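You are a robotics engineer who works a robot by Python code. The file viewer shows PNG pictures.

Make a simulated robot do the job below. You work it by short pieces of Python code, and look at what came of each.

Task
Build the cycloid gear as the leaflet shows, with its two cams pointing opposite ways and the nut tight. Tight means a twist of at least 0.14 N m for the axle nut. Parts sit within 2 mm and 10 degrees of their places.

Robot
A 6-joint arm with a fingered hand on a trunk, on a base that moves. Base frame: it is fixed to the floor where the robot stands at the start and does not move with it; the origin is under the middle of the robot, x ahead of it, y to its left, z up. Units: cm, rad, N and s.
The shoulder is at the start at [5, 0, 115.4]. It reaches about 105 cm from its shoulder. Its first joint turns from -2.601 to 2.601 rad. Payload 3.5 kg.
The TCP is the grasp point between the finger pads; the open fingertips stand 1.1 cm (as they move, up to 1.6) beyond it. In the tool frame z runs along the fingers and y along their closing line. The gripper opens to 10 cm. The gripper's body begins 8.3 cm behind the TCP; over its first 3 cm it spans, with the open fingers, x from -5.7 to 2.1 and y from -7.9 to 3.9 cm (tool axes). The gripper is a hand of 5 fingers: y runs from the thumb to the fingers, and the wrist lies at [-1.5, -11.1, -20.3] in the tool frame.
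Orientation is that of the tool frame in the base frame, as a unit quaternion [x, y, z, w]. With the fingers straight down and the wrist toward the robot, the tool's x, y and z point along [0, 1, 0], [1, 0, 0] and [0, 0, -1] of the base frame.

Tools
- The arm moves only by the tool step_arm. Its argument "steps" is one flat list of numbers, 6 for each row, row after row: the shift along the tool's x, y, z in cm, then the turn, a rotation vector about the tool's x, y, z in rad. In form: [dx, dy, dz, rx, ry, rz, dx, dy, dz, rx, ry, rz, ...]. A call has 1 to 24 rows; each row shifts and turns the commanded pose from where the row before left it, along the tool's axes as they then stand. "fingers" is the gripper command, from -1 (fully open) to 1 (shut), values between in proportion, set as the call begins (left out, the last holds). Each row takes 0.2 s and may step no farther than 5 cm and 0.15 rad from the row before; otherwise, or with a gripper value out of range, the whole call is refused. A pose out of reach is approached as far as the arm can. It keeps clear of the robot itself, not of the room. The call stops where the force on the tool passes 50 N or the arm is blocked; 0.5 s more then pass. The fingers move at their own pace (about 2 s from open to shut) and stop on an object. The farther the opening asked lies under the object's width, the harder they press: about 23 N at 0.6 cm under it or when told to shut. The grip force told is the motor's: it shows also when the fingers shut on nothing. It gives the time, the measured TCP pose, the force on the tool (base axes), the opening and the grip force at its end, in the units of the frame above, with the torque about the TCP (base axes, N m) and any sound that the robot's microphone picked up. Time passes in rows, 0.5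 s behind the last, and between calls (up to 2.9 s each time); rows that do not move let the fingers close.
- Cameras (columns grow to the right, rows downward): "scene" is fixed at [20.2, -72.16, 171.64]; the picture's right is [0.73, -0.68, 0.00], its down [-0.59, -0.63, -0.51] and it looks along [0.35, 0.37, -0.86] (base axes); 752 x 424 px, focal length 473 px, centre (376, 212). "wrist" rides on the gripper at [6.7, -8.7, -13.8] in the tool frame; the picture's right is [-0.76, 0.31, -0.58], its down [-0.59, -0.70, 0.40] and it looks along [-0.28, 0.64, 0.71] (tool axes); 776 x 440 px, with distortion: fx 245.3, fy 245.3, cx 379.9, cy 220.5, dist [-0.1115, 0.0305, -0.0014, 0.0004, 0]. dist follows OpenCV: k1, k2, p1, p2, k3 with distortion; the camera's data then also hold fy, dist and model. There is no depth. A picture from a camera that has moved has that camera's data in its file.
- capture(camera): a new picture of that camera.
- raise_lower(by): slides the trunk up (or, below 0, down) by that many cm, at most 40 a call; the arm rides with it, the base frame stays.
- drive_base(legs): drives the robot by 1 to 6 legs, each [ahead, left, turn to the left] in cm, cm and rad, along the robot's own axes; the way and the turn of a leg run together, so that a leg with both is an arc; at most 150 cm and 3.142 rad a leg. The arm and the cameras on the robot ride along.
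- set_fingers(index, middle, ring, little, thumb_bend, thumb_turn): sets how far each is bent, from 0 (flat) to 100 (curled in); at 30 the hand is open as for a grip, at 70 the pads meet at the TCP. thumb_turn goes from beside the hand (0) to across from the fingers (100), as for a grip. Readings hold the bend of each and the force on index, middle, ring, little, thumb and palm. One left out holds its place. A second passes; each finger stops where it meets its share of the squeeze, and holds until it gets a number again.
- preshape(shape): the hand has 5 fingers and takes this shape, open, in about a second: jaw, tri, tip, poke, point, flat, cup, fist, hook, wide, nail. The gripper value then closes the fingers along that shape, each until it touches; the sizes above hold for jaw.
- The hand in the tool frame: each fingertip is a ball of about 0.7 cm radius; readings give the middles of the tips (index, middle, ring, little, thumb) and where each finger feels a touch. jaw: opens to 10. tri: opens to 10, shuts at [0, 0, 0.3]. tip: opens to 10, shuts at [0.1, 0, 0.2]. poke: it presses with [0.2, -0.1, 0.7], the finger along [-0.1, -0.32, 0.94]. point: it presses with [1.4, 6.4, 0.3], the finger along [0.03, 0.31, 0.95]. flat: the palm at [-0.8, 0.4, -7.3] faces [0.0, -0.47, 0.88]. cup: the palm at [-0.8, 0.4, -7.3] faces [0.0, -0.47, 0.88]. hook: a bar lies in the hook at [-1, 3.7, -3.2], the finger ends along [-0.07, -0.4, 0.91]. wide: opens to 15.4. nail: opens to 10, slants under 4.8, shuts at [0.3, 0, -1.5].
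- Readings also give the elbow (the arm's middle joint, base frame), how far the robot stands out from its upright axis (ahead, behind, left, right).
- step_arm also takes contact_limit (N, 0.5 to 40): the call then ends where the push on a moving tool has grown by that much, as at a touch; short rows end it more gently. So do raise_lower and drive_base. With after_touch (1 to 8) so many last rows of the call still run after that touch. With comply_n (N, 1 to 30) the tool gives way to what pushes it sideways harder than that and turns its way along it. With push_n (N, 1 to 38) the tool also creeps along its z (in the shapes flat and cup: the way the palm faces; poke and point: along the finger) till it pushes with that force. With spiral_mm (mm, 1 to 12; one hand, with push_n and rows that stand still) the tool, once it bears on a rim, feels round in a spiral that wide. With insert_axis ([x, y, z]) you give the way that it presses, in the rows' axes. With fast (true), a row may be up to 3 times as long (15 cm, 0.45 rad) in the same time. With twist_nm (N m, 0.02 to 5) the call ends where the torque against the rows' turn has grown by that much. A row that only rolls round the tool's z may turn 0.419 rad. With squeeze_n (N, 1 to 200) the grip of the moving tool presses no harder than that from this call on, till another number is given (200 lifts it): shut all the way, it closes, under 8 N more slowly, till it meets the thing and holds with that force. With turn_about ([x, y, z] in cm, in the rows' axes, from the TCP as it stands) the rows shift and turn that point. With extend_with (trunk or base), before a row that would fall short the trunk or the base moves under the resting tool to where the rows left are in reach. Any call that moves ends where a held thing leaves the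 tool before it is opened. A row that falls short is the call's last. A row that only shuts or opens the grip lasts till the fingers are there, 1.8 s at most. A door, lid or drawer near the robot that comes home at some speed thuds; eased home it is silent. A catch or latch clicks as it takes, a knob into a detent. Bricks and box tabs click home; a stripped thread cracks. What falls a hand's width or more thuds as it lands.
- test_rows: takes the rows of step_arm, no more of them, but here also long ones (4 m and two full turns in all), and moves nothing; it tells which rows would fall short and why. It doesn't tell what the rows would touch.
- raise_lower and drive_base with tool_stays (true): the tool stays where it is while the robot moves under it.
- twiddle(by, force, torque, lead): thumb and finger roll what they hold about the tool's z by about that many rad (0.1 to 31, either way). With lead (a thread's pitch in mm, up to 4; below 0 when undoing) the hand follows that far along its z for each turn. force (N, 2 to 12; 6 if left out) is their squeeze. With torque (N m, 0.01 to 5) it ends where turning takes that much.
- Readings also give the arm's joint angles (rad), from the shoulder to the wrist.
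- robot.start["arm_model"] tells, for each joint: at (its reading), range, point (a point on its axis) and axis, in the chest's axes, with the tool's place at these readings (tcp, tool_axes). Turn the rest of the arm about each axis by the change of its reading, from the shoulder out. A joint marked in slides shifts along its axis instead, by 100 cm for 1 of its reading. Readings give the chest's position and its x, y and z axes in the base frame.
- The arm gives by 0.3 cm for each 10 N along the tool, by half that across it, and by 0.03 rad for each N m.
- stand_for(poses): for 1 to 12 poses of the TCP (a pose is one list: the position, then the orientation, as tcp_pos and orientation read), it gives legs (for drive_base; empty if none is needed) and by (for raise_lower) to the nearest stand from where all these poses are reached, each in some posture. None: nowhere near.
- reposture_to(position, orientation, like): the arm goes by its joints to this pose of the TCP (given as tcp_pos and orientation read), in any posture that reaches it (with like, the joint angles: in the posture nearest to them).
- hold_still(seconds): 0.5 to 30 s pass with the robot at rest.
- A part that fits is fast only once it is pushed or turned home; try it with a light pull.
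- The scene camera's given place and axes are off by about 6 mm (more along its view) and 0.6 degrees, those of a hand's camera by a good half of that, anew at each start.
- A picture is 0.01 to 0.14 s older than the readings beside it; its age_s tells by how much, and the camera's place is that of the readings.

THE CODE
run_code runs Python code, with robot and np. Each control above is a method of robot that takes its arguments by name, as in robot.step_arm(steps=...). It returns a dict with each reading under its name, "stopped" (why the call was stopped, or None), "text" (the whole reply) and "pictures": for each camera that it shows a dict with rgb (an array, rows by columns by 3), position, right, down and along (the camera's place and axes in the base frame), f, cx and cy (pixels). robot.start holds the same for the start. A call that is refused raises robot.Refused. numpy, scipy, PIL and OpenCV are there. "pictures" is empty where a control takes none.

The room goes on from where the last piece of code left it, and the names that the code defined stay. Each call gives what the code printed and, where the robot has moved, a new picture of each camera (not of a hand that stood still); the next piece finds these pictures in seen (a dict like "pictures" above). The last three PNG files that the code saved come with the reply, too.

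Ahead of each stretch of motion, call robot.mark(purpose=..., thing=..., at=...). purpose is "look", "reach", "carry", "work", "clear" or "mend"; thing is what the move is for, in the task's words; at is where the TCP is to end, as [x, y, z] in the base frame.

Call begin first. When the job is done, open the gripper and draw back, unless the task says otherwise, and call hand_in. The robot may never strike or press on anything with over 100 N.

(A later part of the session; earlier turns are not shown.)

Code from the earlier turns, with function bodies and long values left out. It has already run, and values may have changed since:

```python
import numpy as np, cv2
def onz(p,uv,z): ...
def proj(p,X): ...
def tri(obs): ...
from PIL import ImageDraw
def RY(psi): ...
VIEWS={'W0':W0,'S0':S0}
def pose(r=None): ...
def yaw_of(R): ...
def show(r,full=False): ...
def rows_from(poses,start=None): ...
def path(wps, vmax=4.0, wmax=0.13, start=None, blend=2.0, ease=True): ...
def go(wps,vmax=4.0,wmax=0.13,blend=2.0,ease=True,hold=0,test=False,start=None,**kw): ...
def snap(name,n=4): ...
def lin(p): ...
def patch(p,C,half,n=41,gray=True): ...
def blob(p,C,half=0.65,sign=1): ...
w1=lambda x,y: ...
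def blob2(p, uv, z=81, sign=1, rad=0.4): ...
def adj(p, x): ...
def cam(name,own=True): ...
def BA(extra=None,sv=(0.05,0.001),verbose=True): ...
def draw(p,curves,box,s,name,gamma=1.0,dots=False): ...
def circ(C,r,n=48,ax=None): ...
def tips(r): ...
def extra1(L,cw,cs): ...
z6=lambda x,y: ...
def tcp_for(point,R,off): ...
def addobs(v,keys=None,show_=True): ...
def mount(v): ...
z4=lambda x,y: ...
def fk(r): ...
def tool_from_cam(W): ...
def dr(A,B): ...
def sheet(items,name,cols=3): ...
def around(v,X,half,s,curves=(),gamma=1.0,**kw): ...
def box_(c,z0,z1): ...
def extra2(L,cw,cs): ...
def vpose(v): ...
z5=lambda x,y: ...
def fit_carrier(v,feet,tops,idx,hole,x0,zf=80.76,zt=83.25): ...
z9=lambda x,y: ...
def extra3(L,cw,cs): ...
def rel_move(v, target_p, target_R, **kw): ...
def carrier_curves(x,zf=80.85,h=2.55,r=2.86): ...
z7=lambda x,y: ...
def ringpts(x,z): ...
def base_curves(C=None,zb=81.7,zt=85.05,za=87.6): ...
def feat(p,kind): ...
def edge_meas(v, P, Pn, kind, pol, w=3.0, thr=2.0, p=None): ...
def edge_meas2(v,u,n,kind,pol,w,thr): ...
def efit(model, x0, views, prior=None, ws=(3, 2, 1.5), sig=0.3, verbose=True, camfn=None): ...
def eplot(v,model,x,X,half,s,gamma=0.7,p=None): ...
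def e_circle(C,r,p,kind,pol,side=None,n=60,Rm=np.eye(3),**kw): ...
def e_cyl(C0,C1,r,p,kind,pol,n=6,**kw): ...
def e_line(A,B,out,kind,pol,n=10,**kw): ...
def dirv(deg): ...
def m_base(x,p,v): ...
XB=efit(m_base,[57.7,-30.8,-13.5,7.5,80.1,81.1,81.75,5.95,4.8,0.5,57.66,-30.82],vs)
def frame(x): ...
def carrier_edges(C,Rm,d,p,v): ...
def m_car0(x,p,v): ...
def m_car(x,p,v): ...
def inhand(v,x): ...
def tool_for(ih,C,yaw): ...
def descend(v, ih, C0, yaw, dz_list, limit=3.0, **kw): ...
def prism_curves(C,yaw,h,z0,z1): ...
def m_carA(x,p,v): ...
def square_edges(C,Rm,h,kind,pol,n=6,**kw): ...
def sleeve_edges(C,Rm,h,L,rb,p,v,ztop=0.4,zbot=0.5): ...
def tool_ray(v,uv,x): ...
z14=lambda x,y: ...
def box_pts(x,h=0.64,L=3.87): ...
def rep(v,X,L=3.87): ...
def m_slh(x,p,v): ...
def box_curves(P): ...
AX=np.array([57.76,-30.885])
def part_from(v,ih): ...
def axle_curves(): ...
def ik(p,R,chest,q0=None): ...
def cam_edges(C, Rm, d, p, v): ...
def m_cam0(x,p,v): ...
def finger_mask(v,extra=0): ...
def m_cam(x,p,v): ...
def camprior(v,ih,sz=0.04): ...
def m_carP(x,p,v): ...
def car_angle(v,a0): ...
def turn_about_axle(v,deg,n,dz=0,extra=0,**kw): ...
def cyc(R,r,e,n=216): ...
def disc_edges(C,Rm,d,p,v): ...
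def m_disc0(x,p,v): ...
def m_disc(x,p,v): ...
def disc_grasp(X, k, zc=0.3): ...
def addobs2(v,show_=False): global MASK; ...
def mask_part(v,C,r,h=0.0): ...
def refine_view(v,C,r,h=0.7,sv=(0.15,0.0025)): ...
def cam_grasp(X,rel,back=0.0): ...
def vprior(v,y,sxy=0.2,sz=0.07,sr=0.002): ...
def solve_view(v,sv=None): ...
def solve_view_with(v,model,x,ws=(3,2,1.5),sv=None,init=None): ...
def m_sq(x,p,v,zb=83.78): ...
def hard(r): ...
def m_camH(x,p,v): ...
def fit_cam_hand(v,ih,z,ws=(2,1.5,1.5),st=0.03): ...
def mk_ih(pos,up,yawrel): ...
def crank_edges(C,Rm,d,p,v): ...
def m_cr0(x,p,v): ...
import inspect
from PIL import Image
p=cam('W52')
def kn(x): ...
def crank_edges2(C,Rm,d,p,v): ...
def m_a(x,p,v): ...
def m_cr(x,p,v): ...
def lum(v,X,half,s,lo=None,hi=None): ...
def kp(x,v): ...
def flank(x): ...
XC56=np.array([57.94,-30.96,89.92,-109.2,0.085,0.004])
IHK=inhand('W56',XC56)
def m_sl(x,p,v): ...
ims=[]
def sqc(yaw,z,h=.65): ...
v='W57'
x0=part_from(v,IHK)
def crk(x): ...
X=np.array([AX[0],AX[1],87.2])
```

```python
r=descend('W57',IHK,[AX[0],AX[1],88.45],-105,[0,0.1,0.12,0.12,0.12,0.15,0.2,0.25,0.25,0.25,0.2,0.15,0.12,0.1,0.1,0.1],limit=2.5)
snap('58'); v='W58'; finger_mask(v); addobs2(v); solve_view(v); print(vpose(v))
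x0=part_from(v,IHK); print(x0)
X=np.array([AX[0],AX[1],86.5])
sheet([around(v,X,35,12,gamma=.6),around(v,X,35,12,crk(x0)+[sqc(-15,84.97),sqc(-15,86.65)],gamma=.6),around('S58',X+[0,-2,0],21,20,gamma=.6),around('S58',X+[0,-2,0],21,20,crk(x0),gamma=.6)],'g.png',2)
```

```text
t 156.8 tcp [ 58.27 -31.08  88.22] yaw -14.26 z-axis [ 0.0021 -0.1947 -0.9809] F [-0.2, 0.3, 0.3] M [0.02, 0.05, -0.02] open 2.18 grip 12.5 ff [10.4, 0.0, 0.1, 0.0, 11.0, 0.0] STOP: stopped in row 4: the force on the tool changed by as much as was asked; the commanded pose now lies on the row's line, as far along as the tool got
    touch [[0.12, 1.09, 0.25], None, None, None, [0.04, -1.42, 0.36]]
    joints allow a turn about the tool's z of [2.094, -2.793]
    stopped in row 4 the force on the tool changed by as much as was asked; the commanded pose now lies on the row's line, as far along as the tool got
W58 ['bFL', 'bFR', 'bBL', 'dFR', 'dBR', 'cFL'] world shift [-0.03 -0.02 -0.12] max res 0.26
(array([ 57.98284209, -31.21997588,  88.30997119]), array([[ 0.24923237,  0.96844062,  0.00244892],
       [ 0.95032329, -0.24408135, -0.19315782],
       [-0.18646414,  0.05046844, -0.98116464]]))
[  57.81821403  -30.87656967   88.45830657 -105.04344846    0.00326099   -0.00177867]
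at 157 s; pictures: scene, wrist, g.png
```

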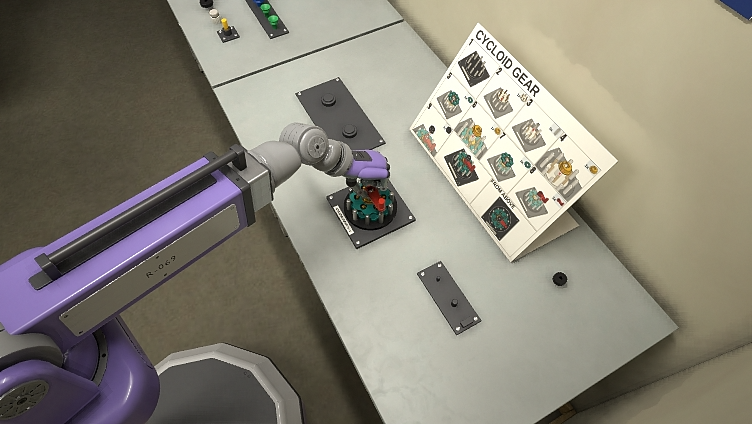

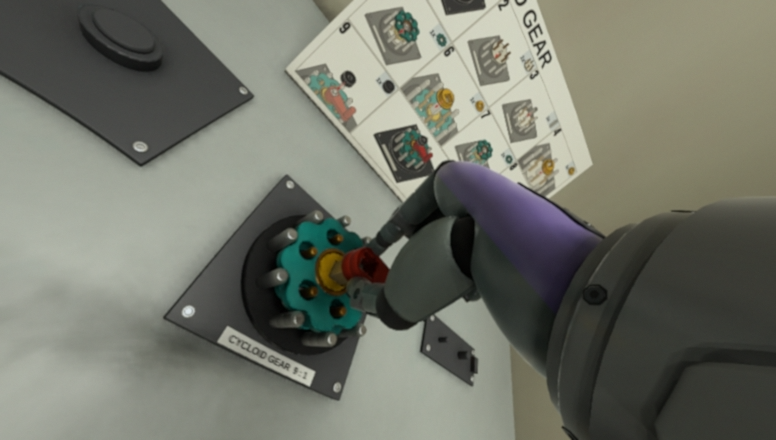

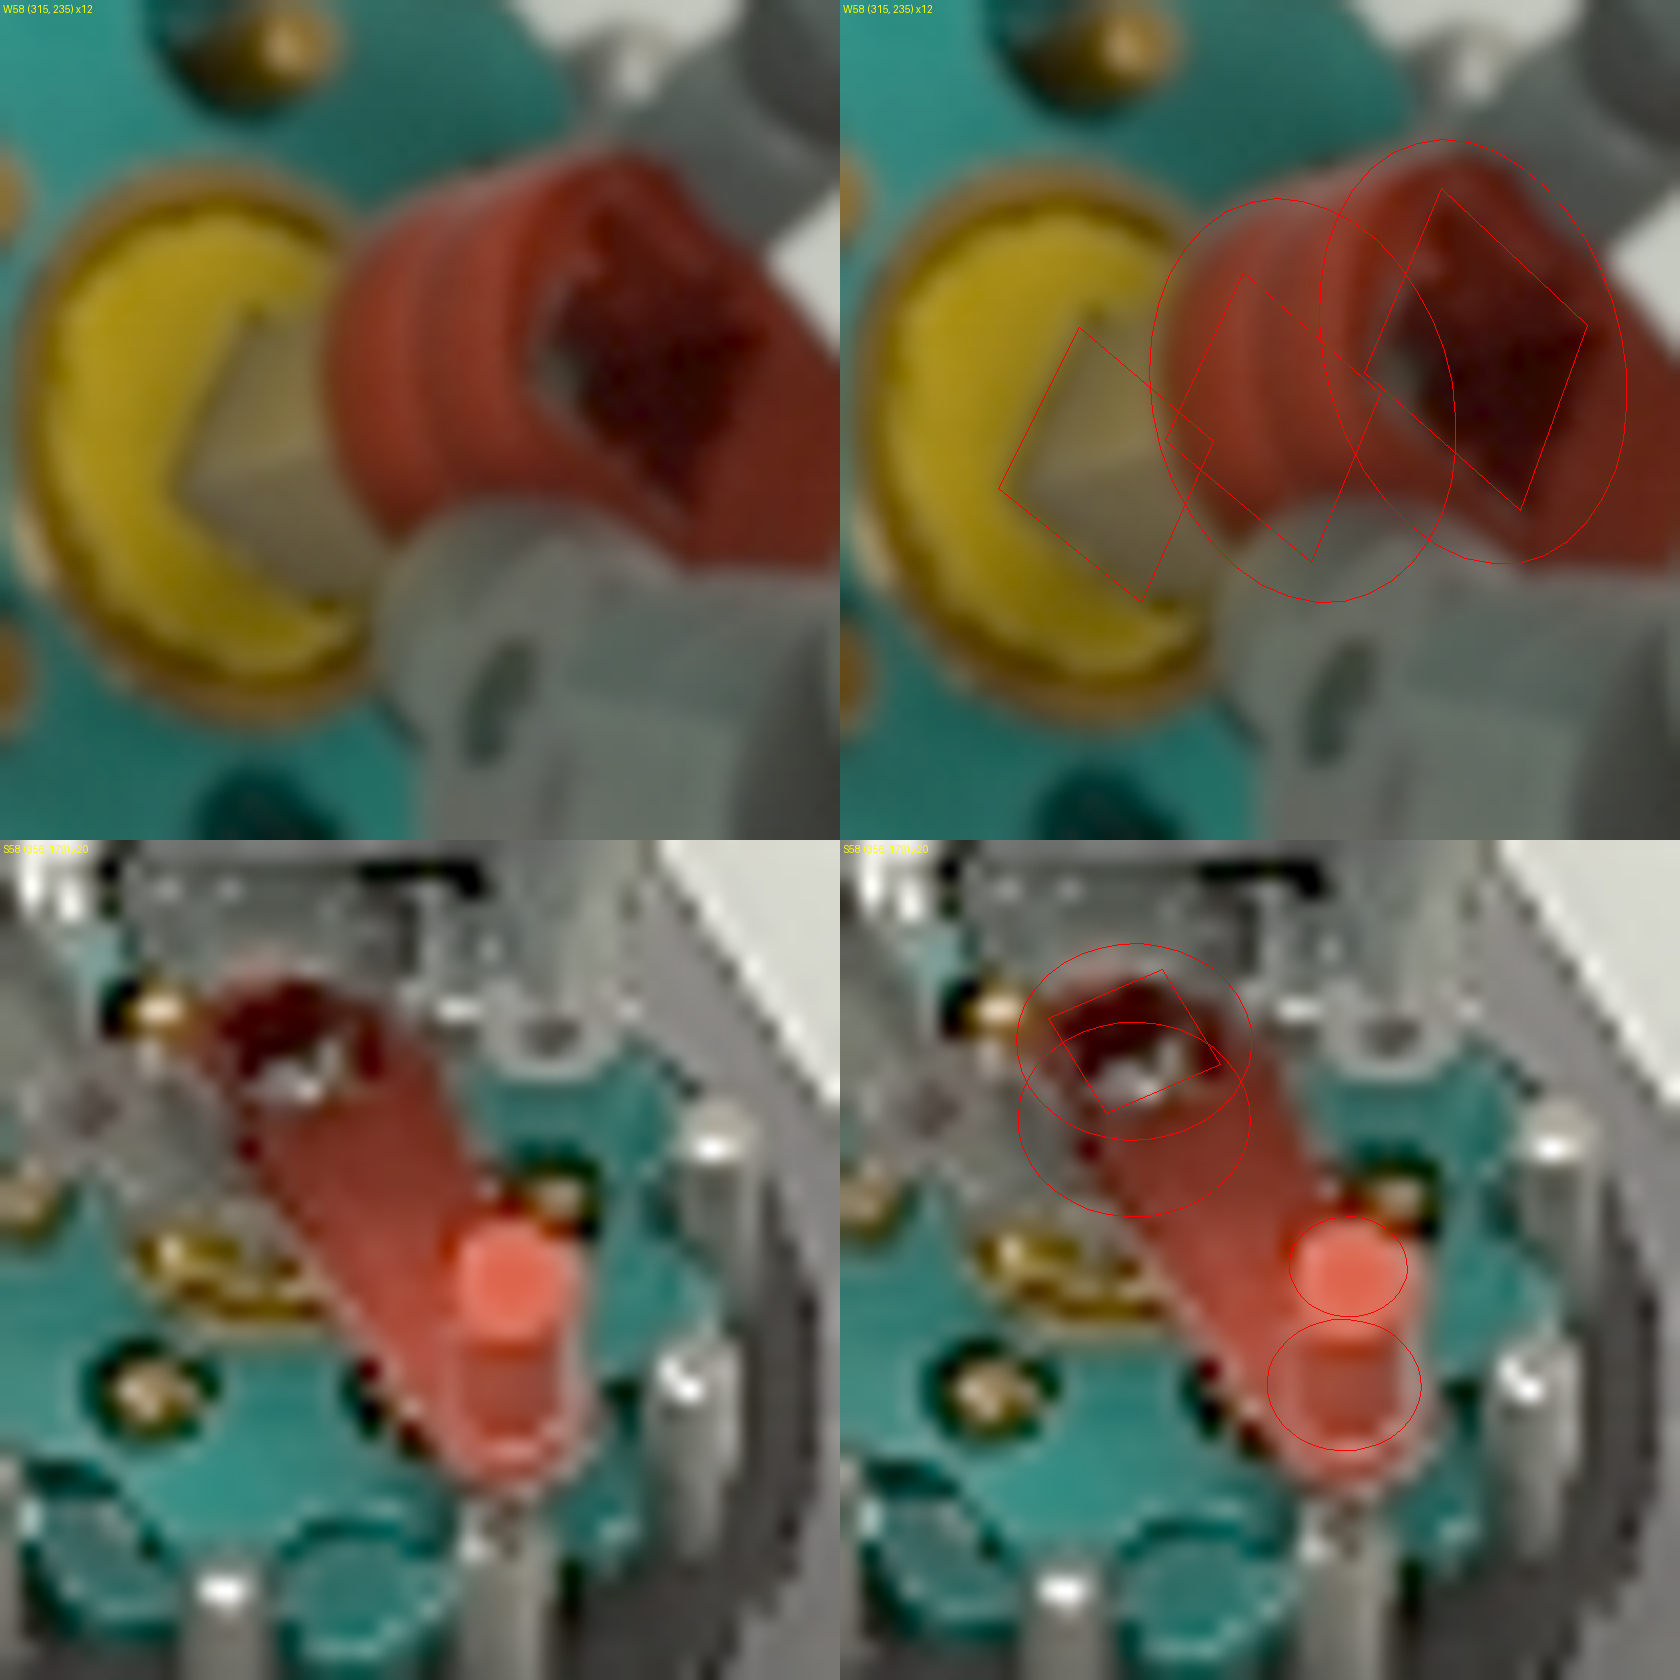

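```python
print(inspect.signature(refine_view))
for v in('W56','W57','W58'):
    solve_view_with(v,m_base,XB); print(vpose(v)[0], VIEWS[v]['rd']['tcp_pos'], VIEWS[v]['rd']['fingertips'][0],VIEWS[v]['rd']['fingertips'][4])
    x0=part_from(v,IHK); print('  part',x0.round(3))
    xw=efit(m_cr,x0,[v],prior=lambda x:hard(np.r_[(x[2]-x0[2])/0.03,(x[3]-x0[3])/1,(x[4:6]-x0[4:6])/0.01]))
    xs=efit(m_sl,[AX[0],AX[1],-15,0.65],[v],prior=lambda x:hard(np.r_[(x[3]-.65)/.03]))
sheet([lum('W57',X,35,12),lum('W58',X,35,12)],'g.png',2)
```

```text
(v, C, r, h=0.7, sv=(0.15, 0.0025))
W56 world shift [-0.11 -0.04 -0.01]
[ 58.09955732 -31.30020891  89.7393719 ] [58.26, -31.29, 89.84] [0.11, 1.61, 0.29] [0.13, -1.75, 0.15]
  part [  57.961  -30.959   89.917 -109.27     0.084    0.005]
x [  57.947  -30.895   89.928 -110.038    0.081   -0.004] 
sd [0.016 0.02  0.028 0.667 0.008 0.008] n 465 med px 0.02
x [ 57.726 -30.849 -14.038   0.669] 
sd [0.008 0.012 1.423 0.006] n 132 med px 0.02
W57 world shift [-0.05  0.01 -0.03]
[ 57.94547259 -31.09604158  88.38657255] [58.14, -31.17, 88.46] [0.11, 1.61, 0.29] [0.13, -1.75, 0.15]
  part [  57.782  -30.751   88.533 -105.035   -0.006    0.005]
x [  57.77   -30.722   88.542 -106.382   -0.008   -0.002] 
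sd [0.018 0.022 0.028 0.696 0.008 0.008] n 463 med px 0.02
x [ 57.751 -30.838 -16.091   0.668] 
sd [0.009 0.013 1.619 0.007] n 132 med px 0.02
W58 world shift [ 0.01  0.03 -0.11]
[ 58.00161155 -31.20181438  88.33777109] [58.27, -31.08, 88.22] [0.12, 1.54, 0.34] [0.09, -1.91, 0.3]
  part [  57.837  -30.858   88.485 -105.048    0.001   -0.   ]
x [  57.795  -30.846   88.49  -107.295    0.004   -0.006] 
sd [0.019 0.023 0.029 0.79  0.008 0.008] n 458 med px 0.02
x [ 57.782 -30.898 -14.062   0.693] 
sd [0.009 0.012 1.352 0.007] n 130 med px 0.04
at 157 s; pictures: g.png
```

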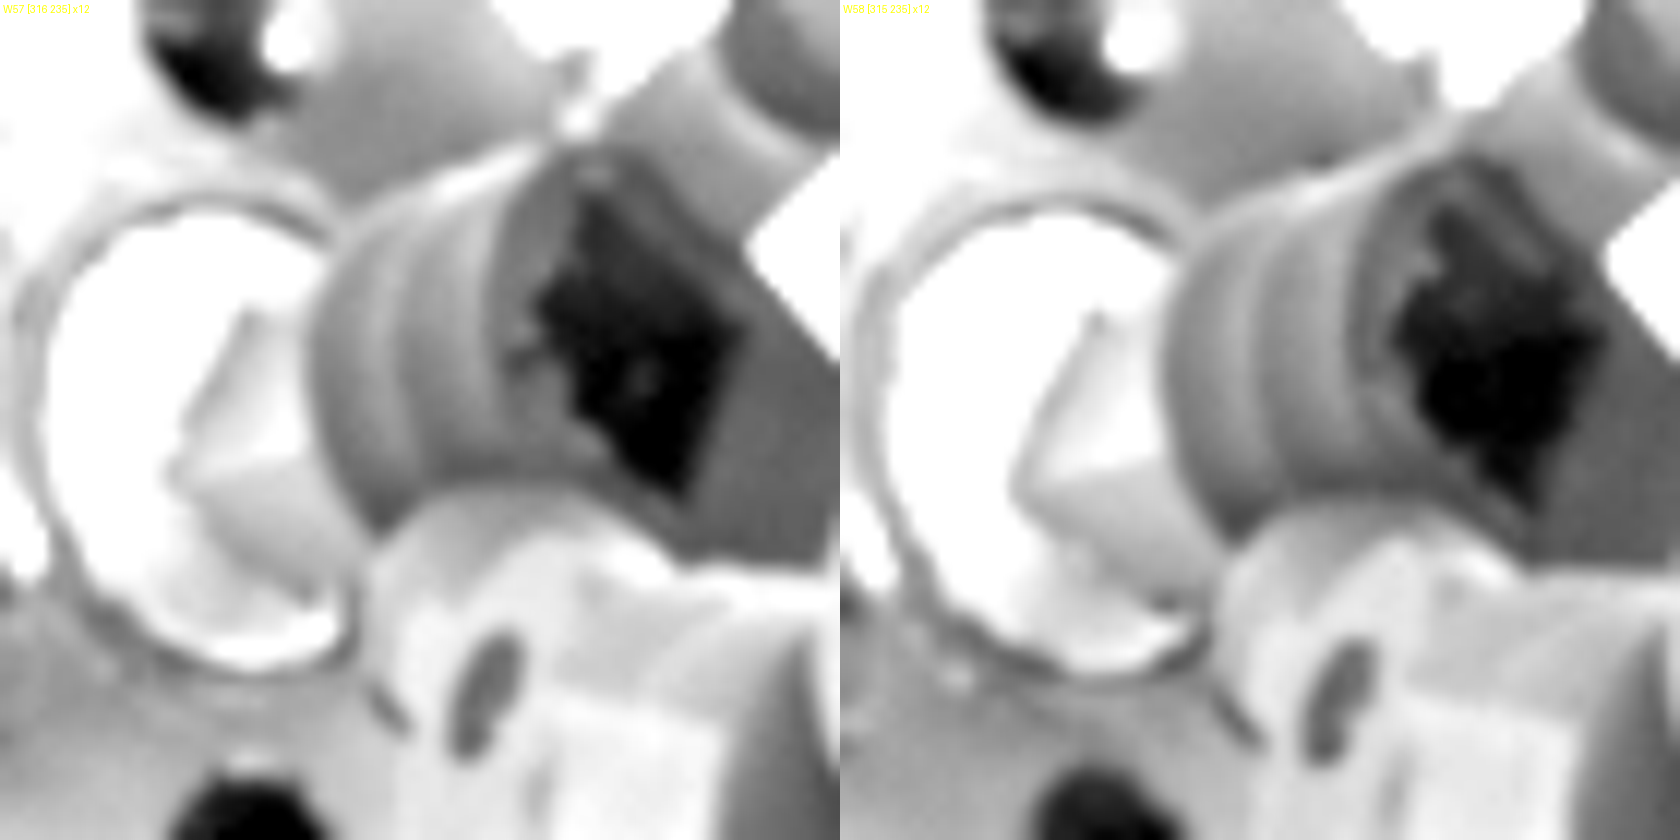

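```python
ray=np.array([0.48,-0.80,-0.86])
XC58=np.r_[np.array([57.80,-30.85,88.49])+0.13*ray,-105.5,0.015,0.0]
IHK=inhand('W58',XC58); print(IHK[0])
r=descend('W58',IHK,[57.775,-30.89,XC58[2]],-105,[0,0,0.08,0.08,0.08,0.08,0.1,0.12,0.15,0.2,0.25,0.25,0.2,0.15,0.12,0.1,0.1],limit=3.0)
snap('59'); v='W59'; finger_mask(v); addobs2(v); solve_view(v); solve_view_with(v,m_base,XB); print(vpose(v))
x0=part_from(v,IHK); print(x0)
X=np.array([AX[0],AX[1],86.5])
sheet([around(v,X,35,12,gamma=.6),around(v,X,35,12,crk(x0)+[sqc(-15,84.97),sqc(-15,86.65)],gamma=.6),around('S59',X+[0,-2,0],21,20,gamma=.6),around('S59',X+[0,-2,0],21,20,crk(x0),gamma=.6)],'g.png',2)
```

```text
[ 0.19304792 -0.19329291 -0.08829876]
t 160.4 tcp [ 58.   -31.21  86.75] yaw -13.77 z-axis [ 0.0103 -0.2138 -0.9768] F [-0.5, 0.4, 0.8] M [0.02, 0.02, -0.02] open 2.15 grip 12.4 ff [10.9, 0.0, 0.1, 0.1, 10.8, 0.0] STOP: stopped in row 15: the force on the tool changed by as much as was asked; the commanded pose now lies on the row's line, as far along as the tool got
    touch [[0.06, 1.13, 0.32], None, None, None, [0.12, -1.26, 0.21]]
    joints allow a turn about the tool's z of [2.094, -2.793]
    stopped in row 15 the force on the tool changed by as much as was asked; the commanded pose now lies on the row's line, as far along as the tool got
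Traceback (most recent call last):
  File "code60", line 4, in addobs2
    old=MASK; MASK=VIEWS[v]['mask']; addobs(v,show_=show_); MASK=old
                                     ~~~~~~^^^^^^^^^^^^^^^
  File "code13", line 8, in addobs
    o=blob2(p,uv,z=LM[k][2],sign=-1 if k=='hole' else 1)
  File "code7", line 4, in blob2
    C=onz(p,uv,z); half=1.0; n=81
  File "code2", line 19, in onz
    d=ray(p,uv); o=np.array(p['position'])
TypeError: 'numpy.ndarray' object is not callable
at 160 s; pictures: scene, wrist
```

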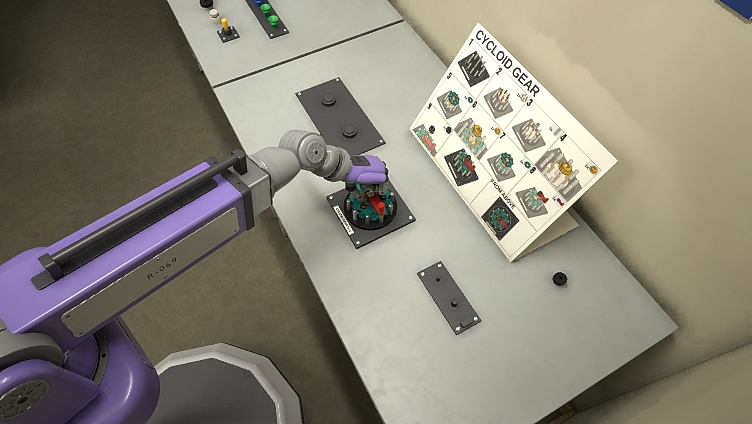

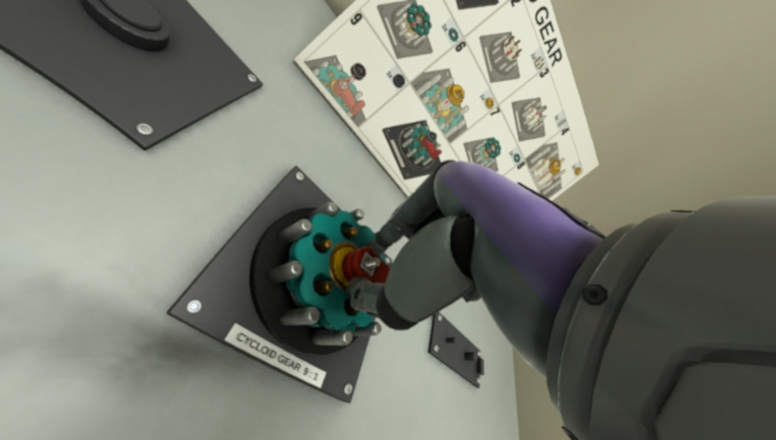

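```python
RAYW=ray
def ray(p,uv):
    o=np.array(p['position'],float); a=np.array(p['along'],float); r_=np.array(p['right'],float); d_=np.array(p['down'],float)
    uv=np.array(uv,float); single=uv.ndim==1; U=np.atleast_2d(uv)
    f_=p['f']; xy=(U-[p['cx'],p['cy']])/f_
    for _ in range(40):
        P=o+a+xy[:,:1]*r_+xy[:,1:]*d_; e=U-np.atleast_2d(proj(p,P)); xy=xy+e/f_
        if np.abs(e).max()<1e-5: break
    D=a+xy[:,:1]*r_+xy[:,1:]*d_; D/=np.linalg.norm(D,axis=1)[:,None]
    return D[0] if single else D
p=cam('W58'); Xt=np.array([60,-25,80.]); print(onz(p,proj(p,Xt),80.))
v='W59'; addobs2(v); solve_view(v); solve_view_with(v,m_base,XB); print(vpose(v))
x0=part_from(v,IHK); print(x0)
X=np.array([AX[0],AX[1],86.5])
sheet([around(v,X,35,12,gamma=.6),around(v,X,35,12,crk(x0)+[sqc(-15,84.97),sqc(-15,86.65)],gamma=.6),around('S59',X+[0,-2,0],21,20,gamma=.6),around('S59',X+[0,-2,0],21,20,crk(x0),gamma=.6)],'g.png',2)
```

```text
Traceback (most recent call last):
  File "code103", line 11, in <module>
    p=cam('W58'); Xt=np.array([60,-25,80.]); print(onz(p,proj(p,Xt),80.))
                                                   ~~~^^^^^^^^^^^^^^^^^^
  File "code2", line 20, in onz
    return np.squeeze(o+d*((z-o[2])/d[:,2:3]))
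                                    ~^^^^^^^
IndexError: too many indices for array: array is 1-dimensional, but 2 were indexed
at 160 s; pictures: none, as the robot has not moved
```

```python
_ray1=ray
def ray(p,uv): return np.atleast_2d(_ray1(p,uv))
p=cam('W58'); Xt=np.array([60,-25,80.]); print(onz(p,proj(p,Xt),80.))
v='W59'; addobs2(v); solve_view(v); solve_view_with(v,m_base,XB); print(vpose(v))
x0=part_from(v,IHK); print(x0)
X=np.array([AX[0],AX[1],86.5])
sheet([around(v,X,35,12,gamma=.6),around(v,X,35,12,crk(x0)+[sqc(-15,84.97),sqc(-15,86.65)],gamma=.6),around('S59',X+[0,-2,0],21,20,gamma=.6),around('S59',X+[0,-2,0],21,20,crk(x0),gamma=.6)],'g.png',2)
```

```text
[ 60.00000001 -25.00000001  80.        ]
W59 ['bFL', 'bFR', 'bBR', 'bBL', 'dFR', 'dBR', 'cFL'] world shift [-0.08 -0.04  0.01] max res 0.92
W59 world shift [-0.05 -0.02  0.01]
(array([ 57.87459366, -31.15014093,  86.67674284]), array([[ 0.24254793,  0.97010036,  0.00870646],
       [ 0.94840629, -0.23521585, -0.21260059],
       [-0.20419601,  0.0598231 , -0.9771004 ]]))
[  57.73313474  -30.90281515   86.7120366  -105.03292245   -0.00211555   -0.00629929]
at 160 s; pictures: g.png
```

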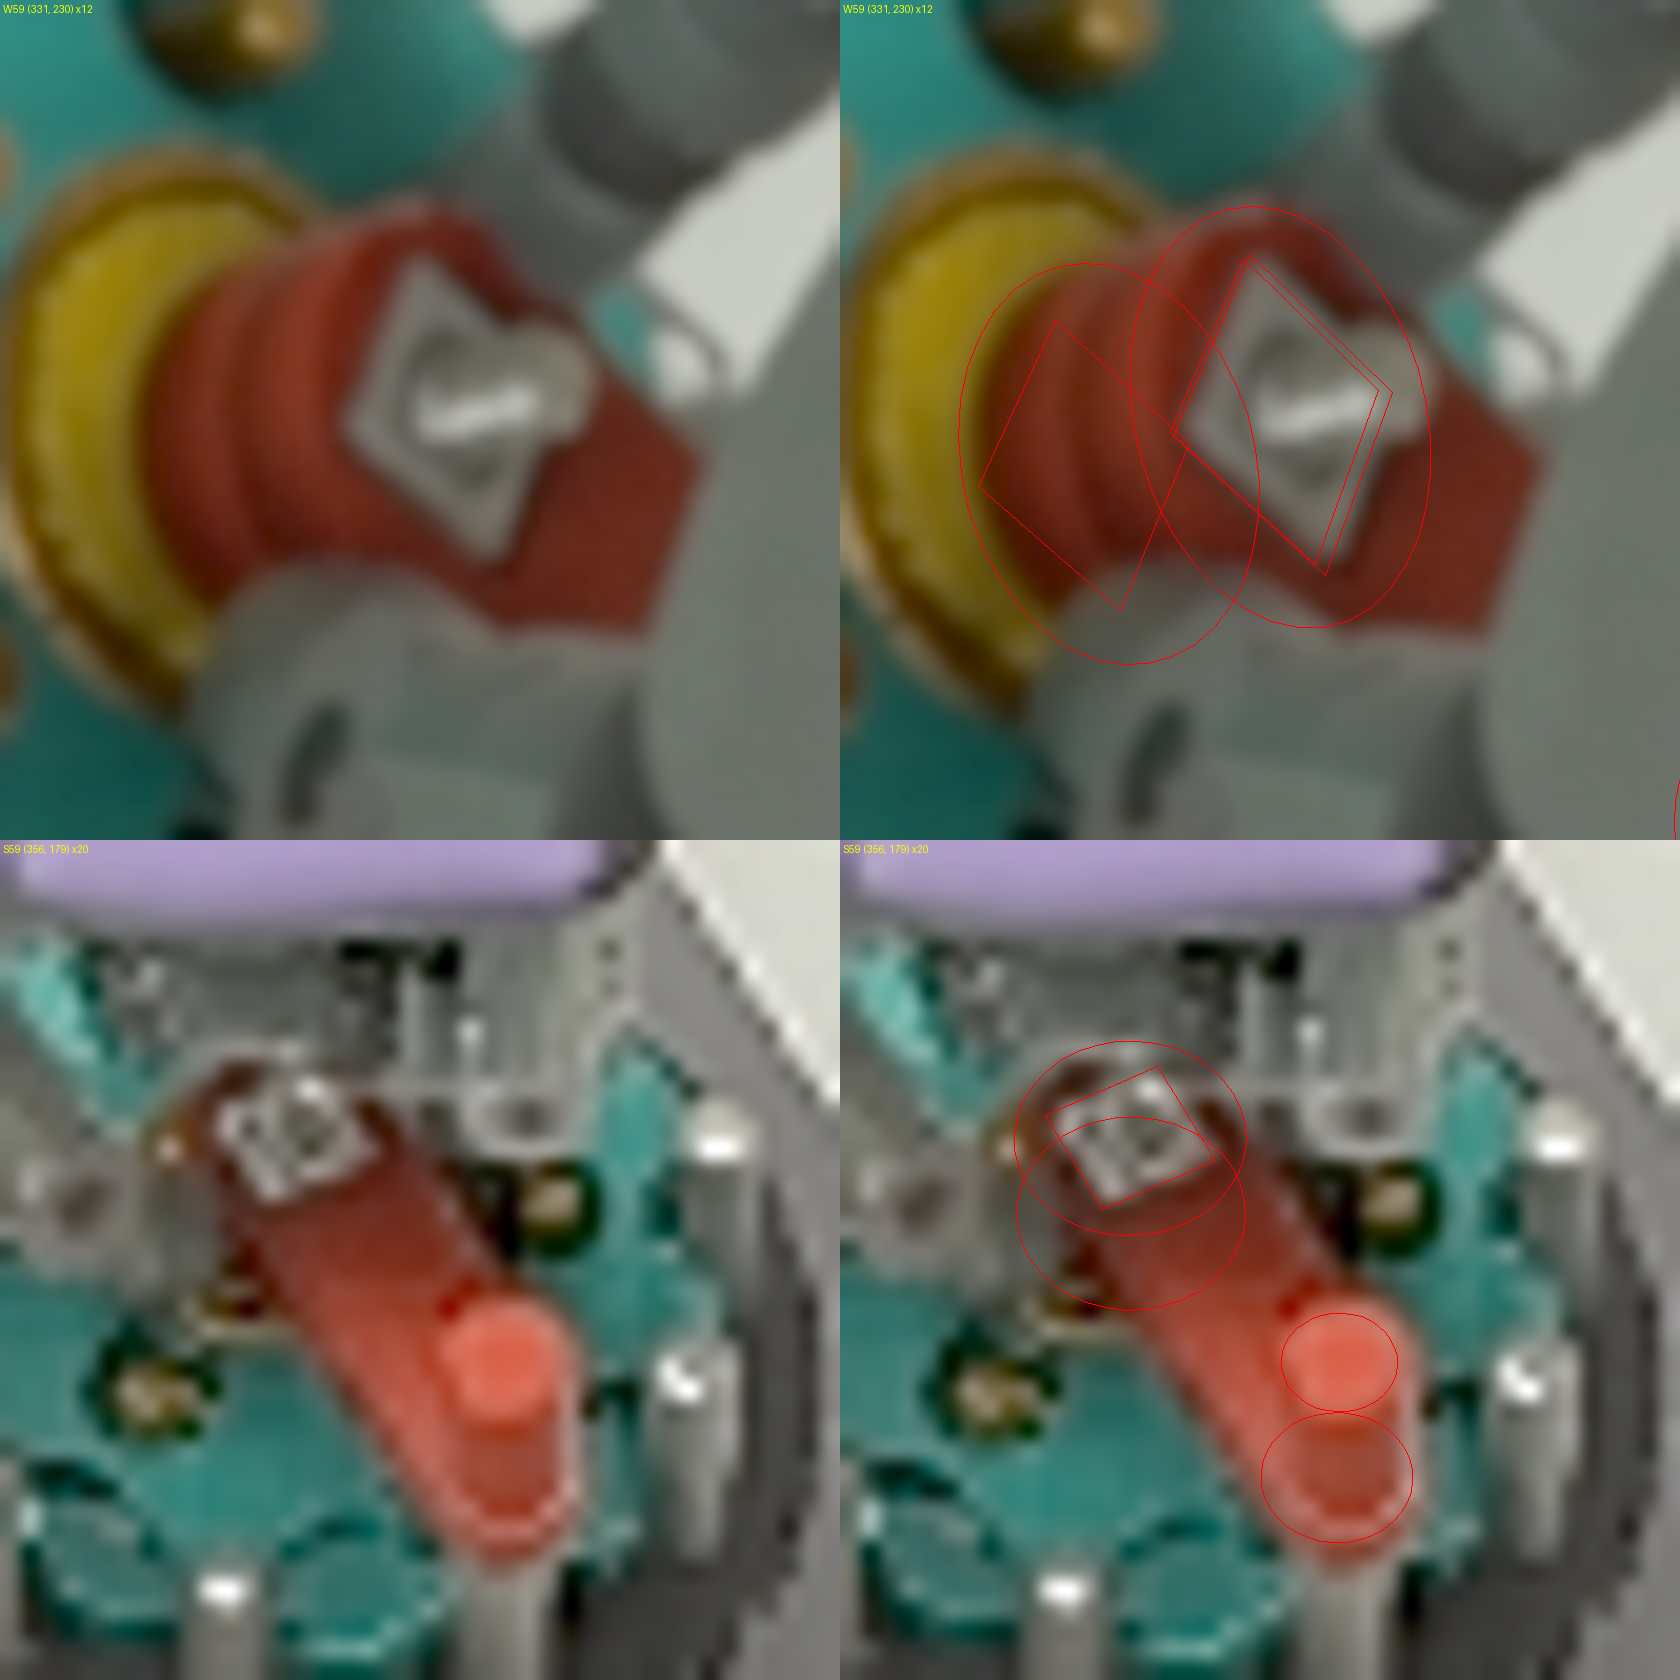

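```python
p,R=pose()
robot.mark(purpose='clear',thing='crank',at=[float(p[0]),float(p[1]),float(p[2]+4.2)])
ps=[(p,R),(p,R)]+[(p+[0,0,z],R) for z in (0.3,1.0,2.0,3.2,4.2)]
r=show(robot.step_arm(steps=rows_from(ps,(p,R)),fingers=0.18))
snap('60'); v='W60'; finger_mask(v); addobs2(v); solve_view(v); solve_view_with(v,m_base,XB); print(vpose(v))
xw=efit(m_cr,[AX[0],AX[1],86.6,-105,0,0],[v],prior=lambda x:hard(np.r_[(x[:2]-AX[:2])/0.03,(x[4:6])/0.01]))
X=np.array([AX[0],AX[1],86.5]); xx=[AX[0],AX[1],86.6,-105,0,0]
sheet([around(v,X,52,8,gamma=.6),around(v,X,35,12,crk(xx)+[sqc(-15,86.65)],gamma=.6),around('S60',X+[0,-1,-1],35,12,gamma=.6),around('S60',X+[0,-2,0],21,20,crk(xx),gamma=.6)],'g.png',2)
```

```text
t 163.2 tcp [ 58.08 -31.04  90.88] yaw -13.77 z-axis [ 0.0103 -0.2138 -0.9768] F [-0.6, -0.1, 0.4] M [0.02, 0.02, -0.02] open 4.26 grip 0.0 ff [0.0, 0.0, 0.1, 0.0, 0.0, 0.0] STOP: None
    joints allow a turn about the tool's z of [1.92, -2.618]
W60 ['bFL', 'bFR', 'bBR', 'bBL', 'dFR', 'dBR', 'cFL'] world shift [-0.21  0.01 -0.04] max res 0.27
W60 world shift [-0.16  0.05 -0.04]
(array([ 57.95881801, -31.20724459,  90.90720807]), array([[ 0.24236915,  0.97015025,  0.00810482],
       [ 0.94829033, -0.23512672, -0.21321558],
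       [-0.20494549,  0.0593626 , -0.97697156]]))
x [  57.763  -30.969   86.855 -107.964   -0.012    0.009] 
sd [0.018 0.023 0.039 0.528 0.01  0.01 ] n 484 med px 0.04
at 163 s; pictures: scene, wrist, g.png
```

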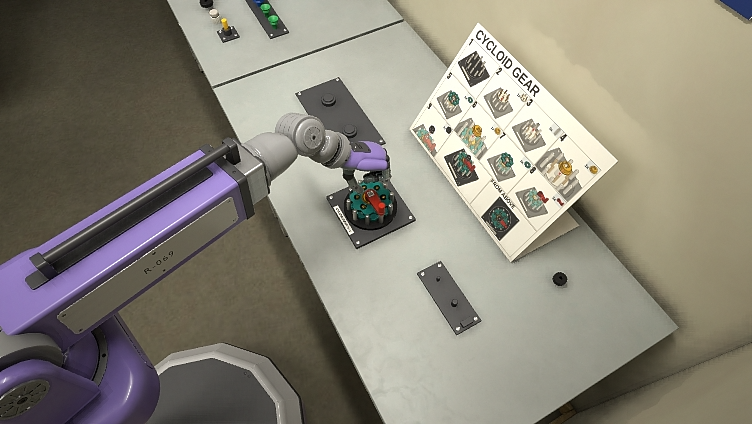

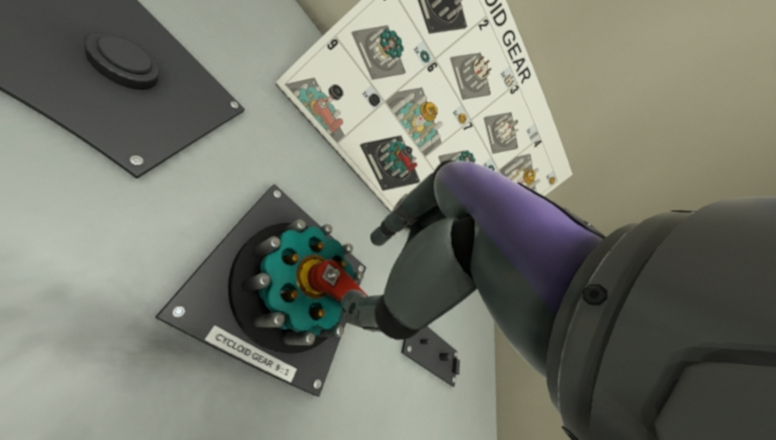

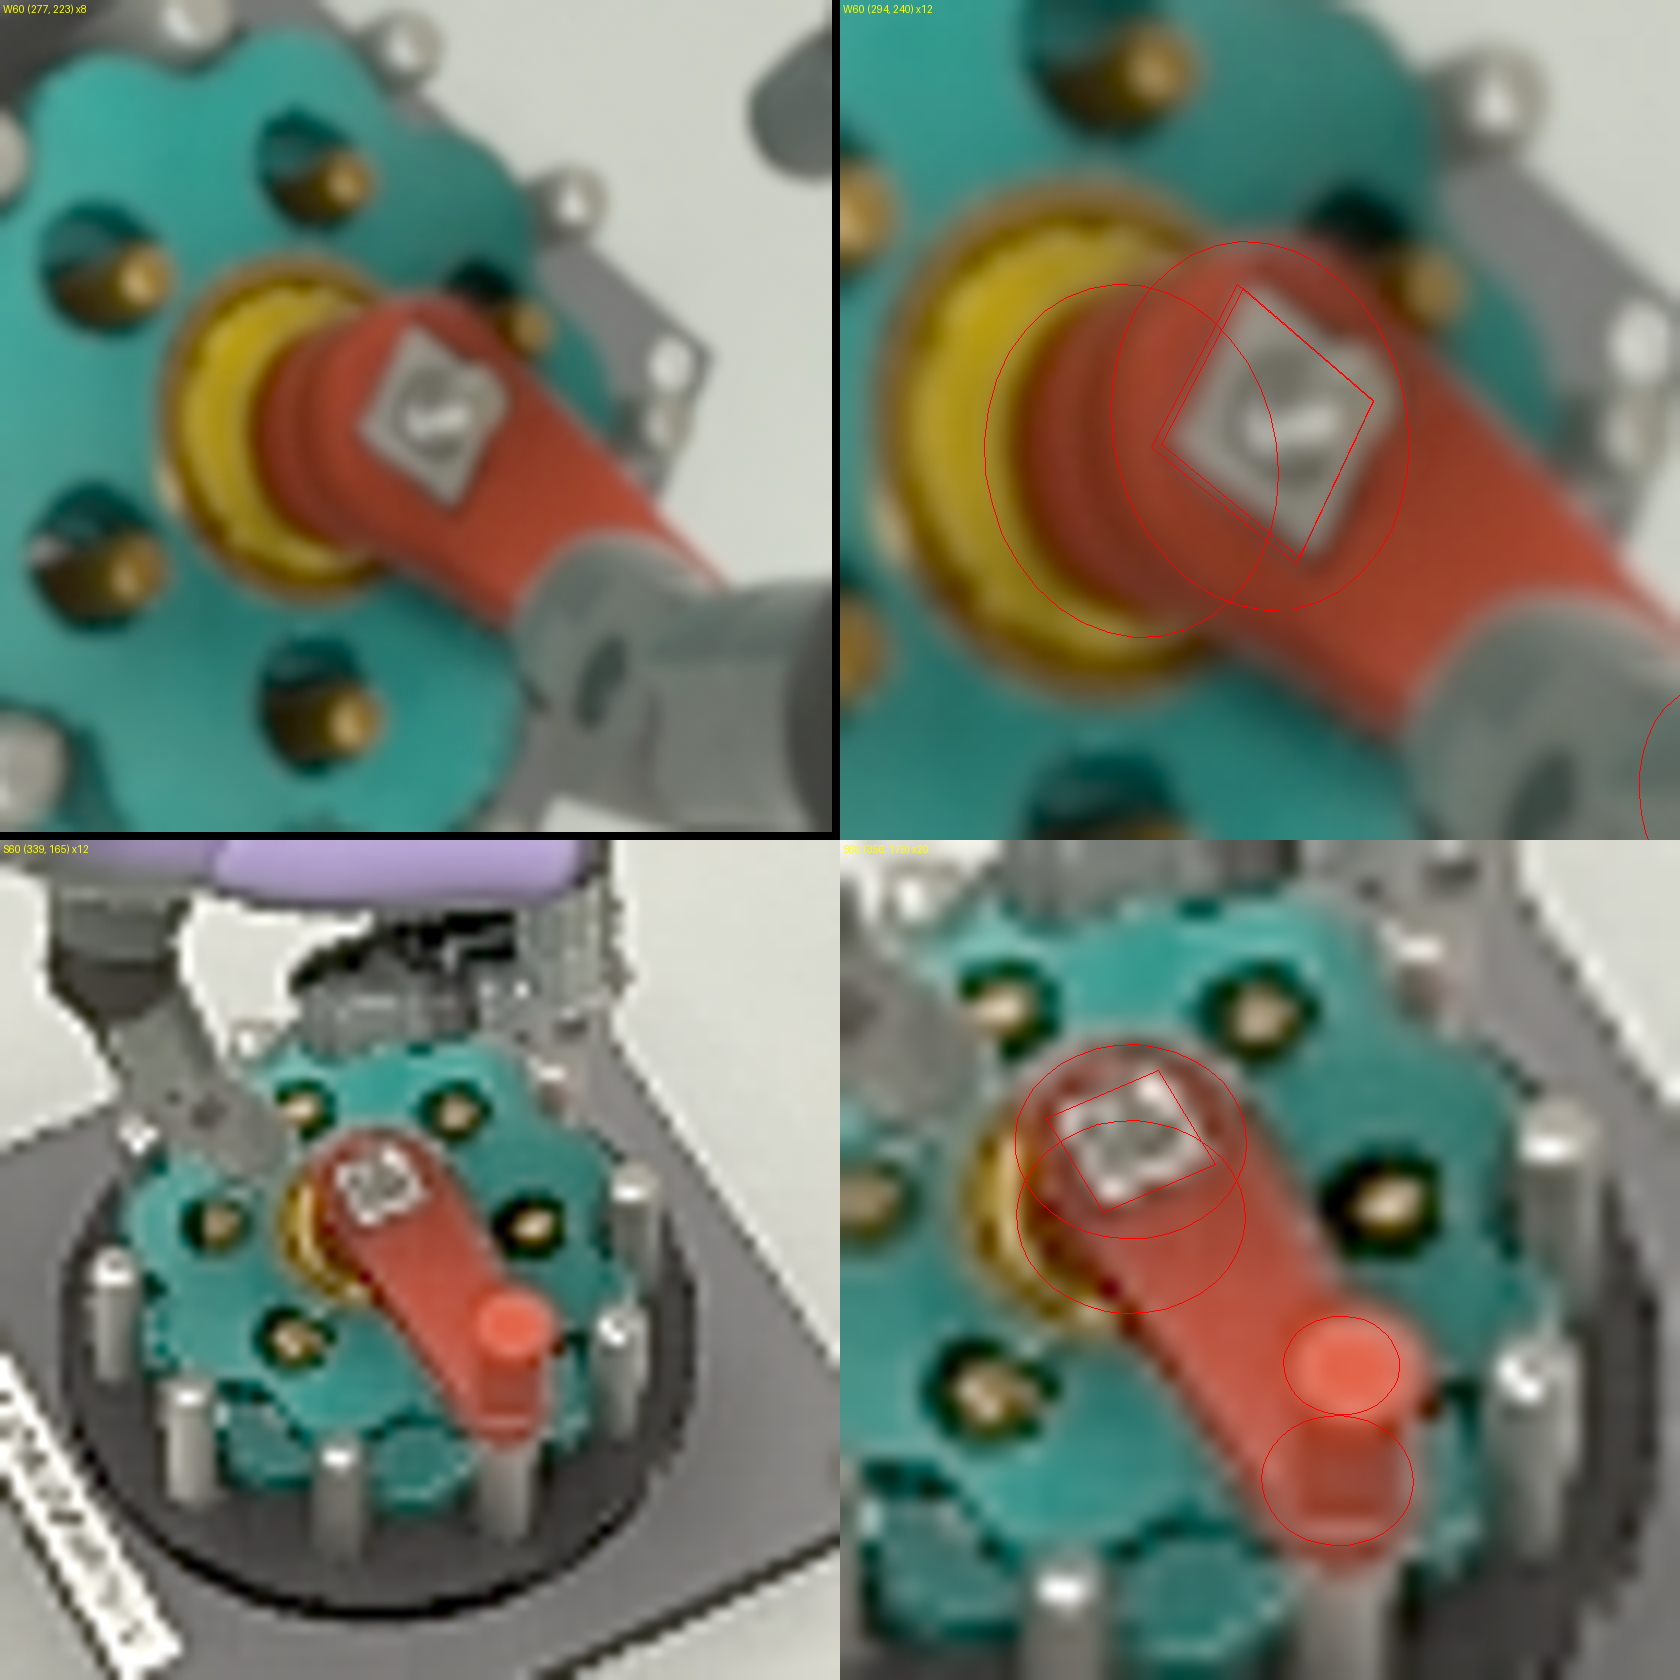

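```python
def cropv(v,box,s,g=0.8):
    a=VIEWS[v]['rgb'][box[1]:box[3],box[0]:box[2]].astype(float)/255; im=Image.fromarray((np.clip(a,0,1)**g*255).astype(np.uint8)).resize(((box[2]-box[0])*s,(box[3]-box[1])*s),Image.BICUBIC); ImageDraw.Draw(im).text((3,3),'%s %s x%d'%(v,box[:2],s),fill=(255,255,0)); return im
P9=onz(cam('S60'),np.array([424,137.]),84)
best=[]
L9=tri([cam('S60'),cam('W60')],[np.array([430,133.]),np.array([328,100.])]) if False else None
sheet([cropv('W52',(0,0,290,170),3),cropv('W56',(270,50,440,190),4)],'g.png',2)
NU=np.array([75.2,-70.1,81.0]); c=[]
for v in VIEWS:
    if v[0]!='W': continue
    p=cam(v); u=proj(p,NU); d=np.linalg.norm(np.array(p['position'])-NU); ca=(NU-p['position'])@p['along']/d
    if 15<u[0]<760 and 15<u[1]<425 and ca>0.4: c.append((round(float(d),1),v))
c.sort(); print(c)
sheet([around(v,NU,18,11,gamma=.55) for d,v in c[:11]]+[around('S60',NU,18,11,gamma=.55)],'h.png',4)
```

```text
[(26.7, 'W26'), (26.9, 'W25'), (29.0, 'W24'), (36.7, 'W54'), (36.8, 'W55'), (38.5, 'W53'), (39.9, 'W17'), (39.9, 'W18'), (41.4, 'W16'), (43.5, 'W23'), (49.9, 'W5'), (50.0, 'W4'), (50.1, 'W10'), (50.1, 'W11'), (50.1, 'W6'), (50.1, 'W7'), (50.6, 'W8'), (50.9, 'W19'), (51.2, 'W27'), (51.2, 'W9'), (51.5, 'W3'), (54.4, 'W51'), (54.8, 'W44'), (55.0, 'W50'), (55.2, 'W49'), (55.8, 'W2'), (55.9, 'W1'), (55.9, 'W52'), (56.1, 'W43'), (56.2, 'W30'), (56.2, 'W31'), (56.3, 'W45'), (56.4, 'W14'), (56.6, 'W15'), (56.7, 'W12'), (56.7, 'W29'), (57.5, 'W21'), (57.9, 'W28'), (58.0, 'W32'), (58.3, 'W13'), (58.4, 'W59'), (58.6, 'W56'), (58.7, 'W58'), (58.8, 'W57'), (59.0, 'W22'), (59.3, 'W20'), (59.7, 'W60'), (72.3, 'W0'), (80.5, 'W47'), (80.6, 'W48'), (81.8, 'W46')]
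at 163 s; pictures: g.png, h.png
```

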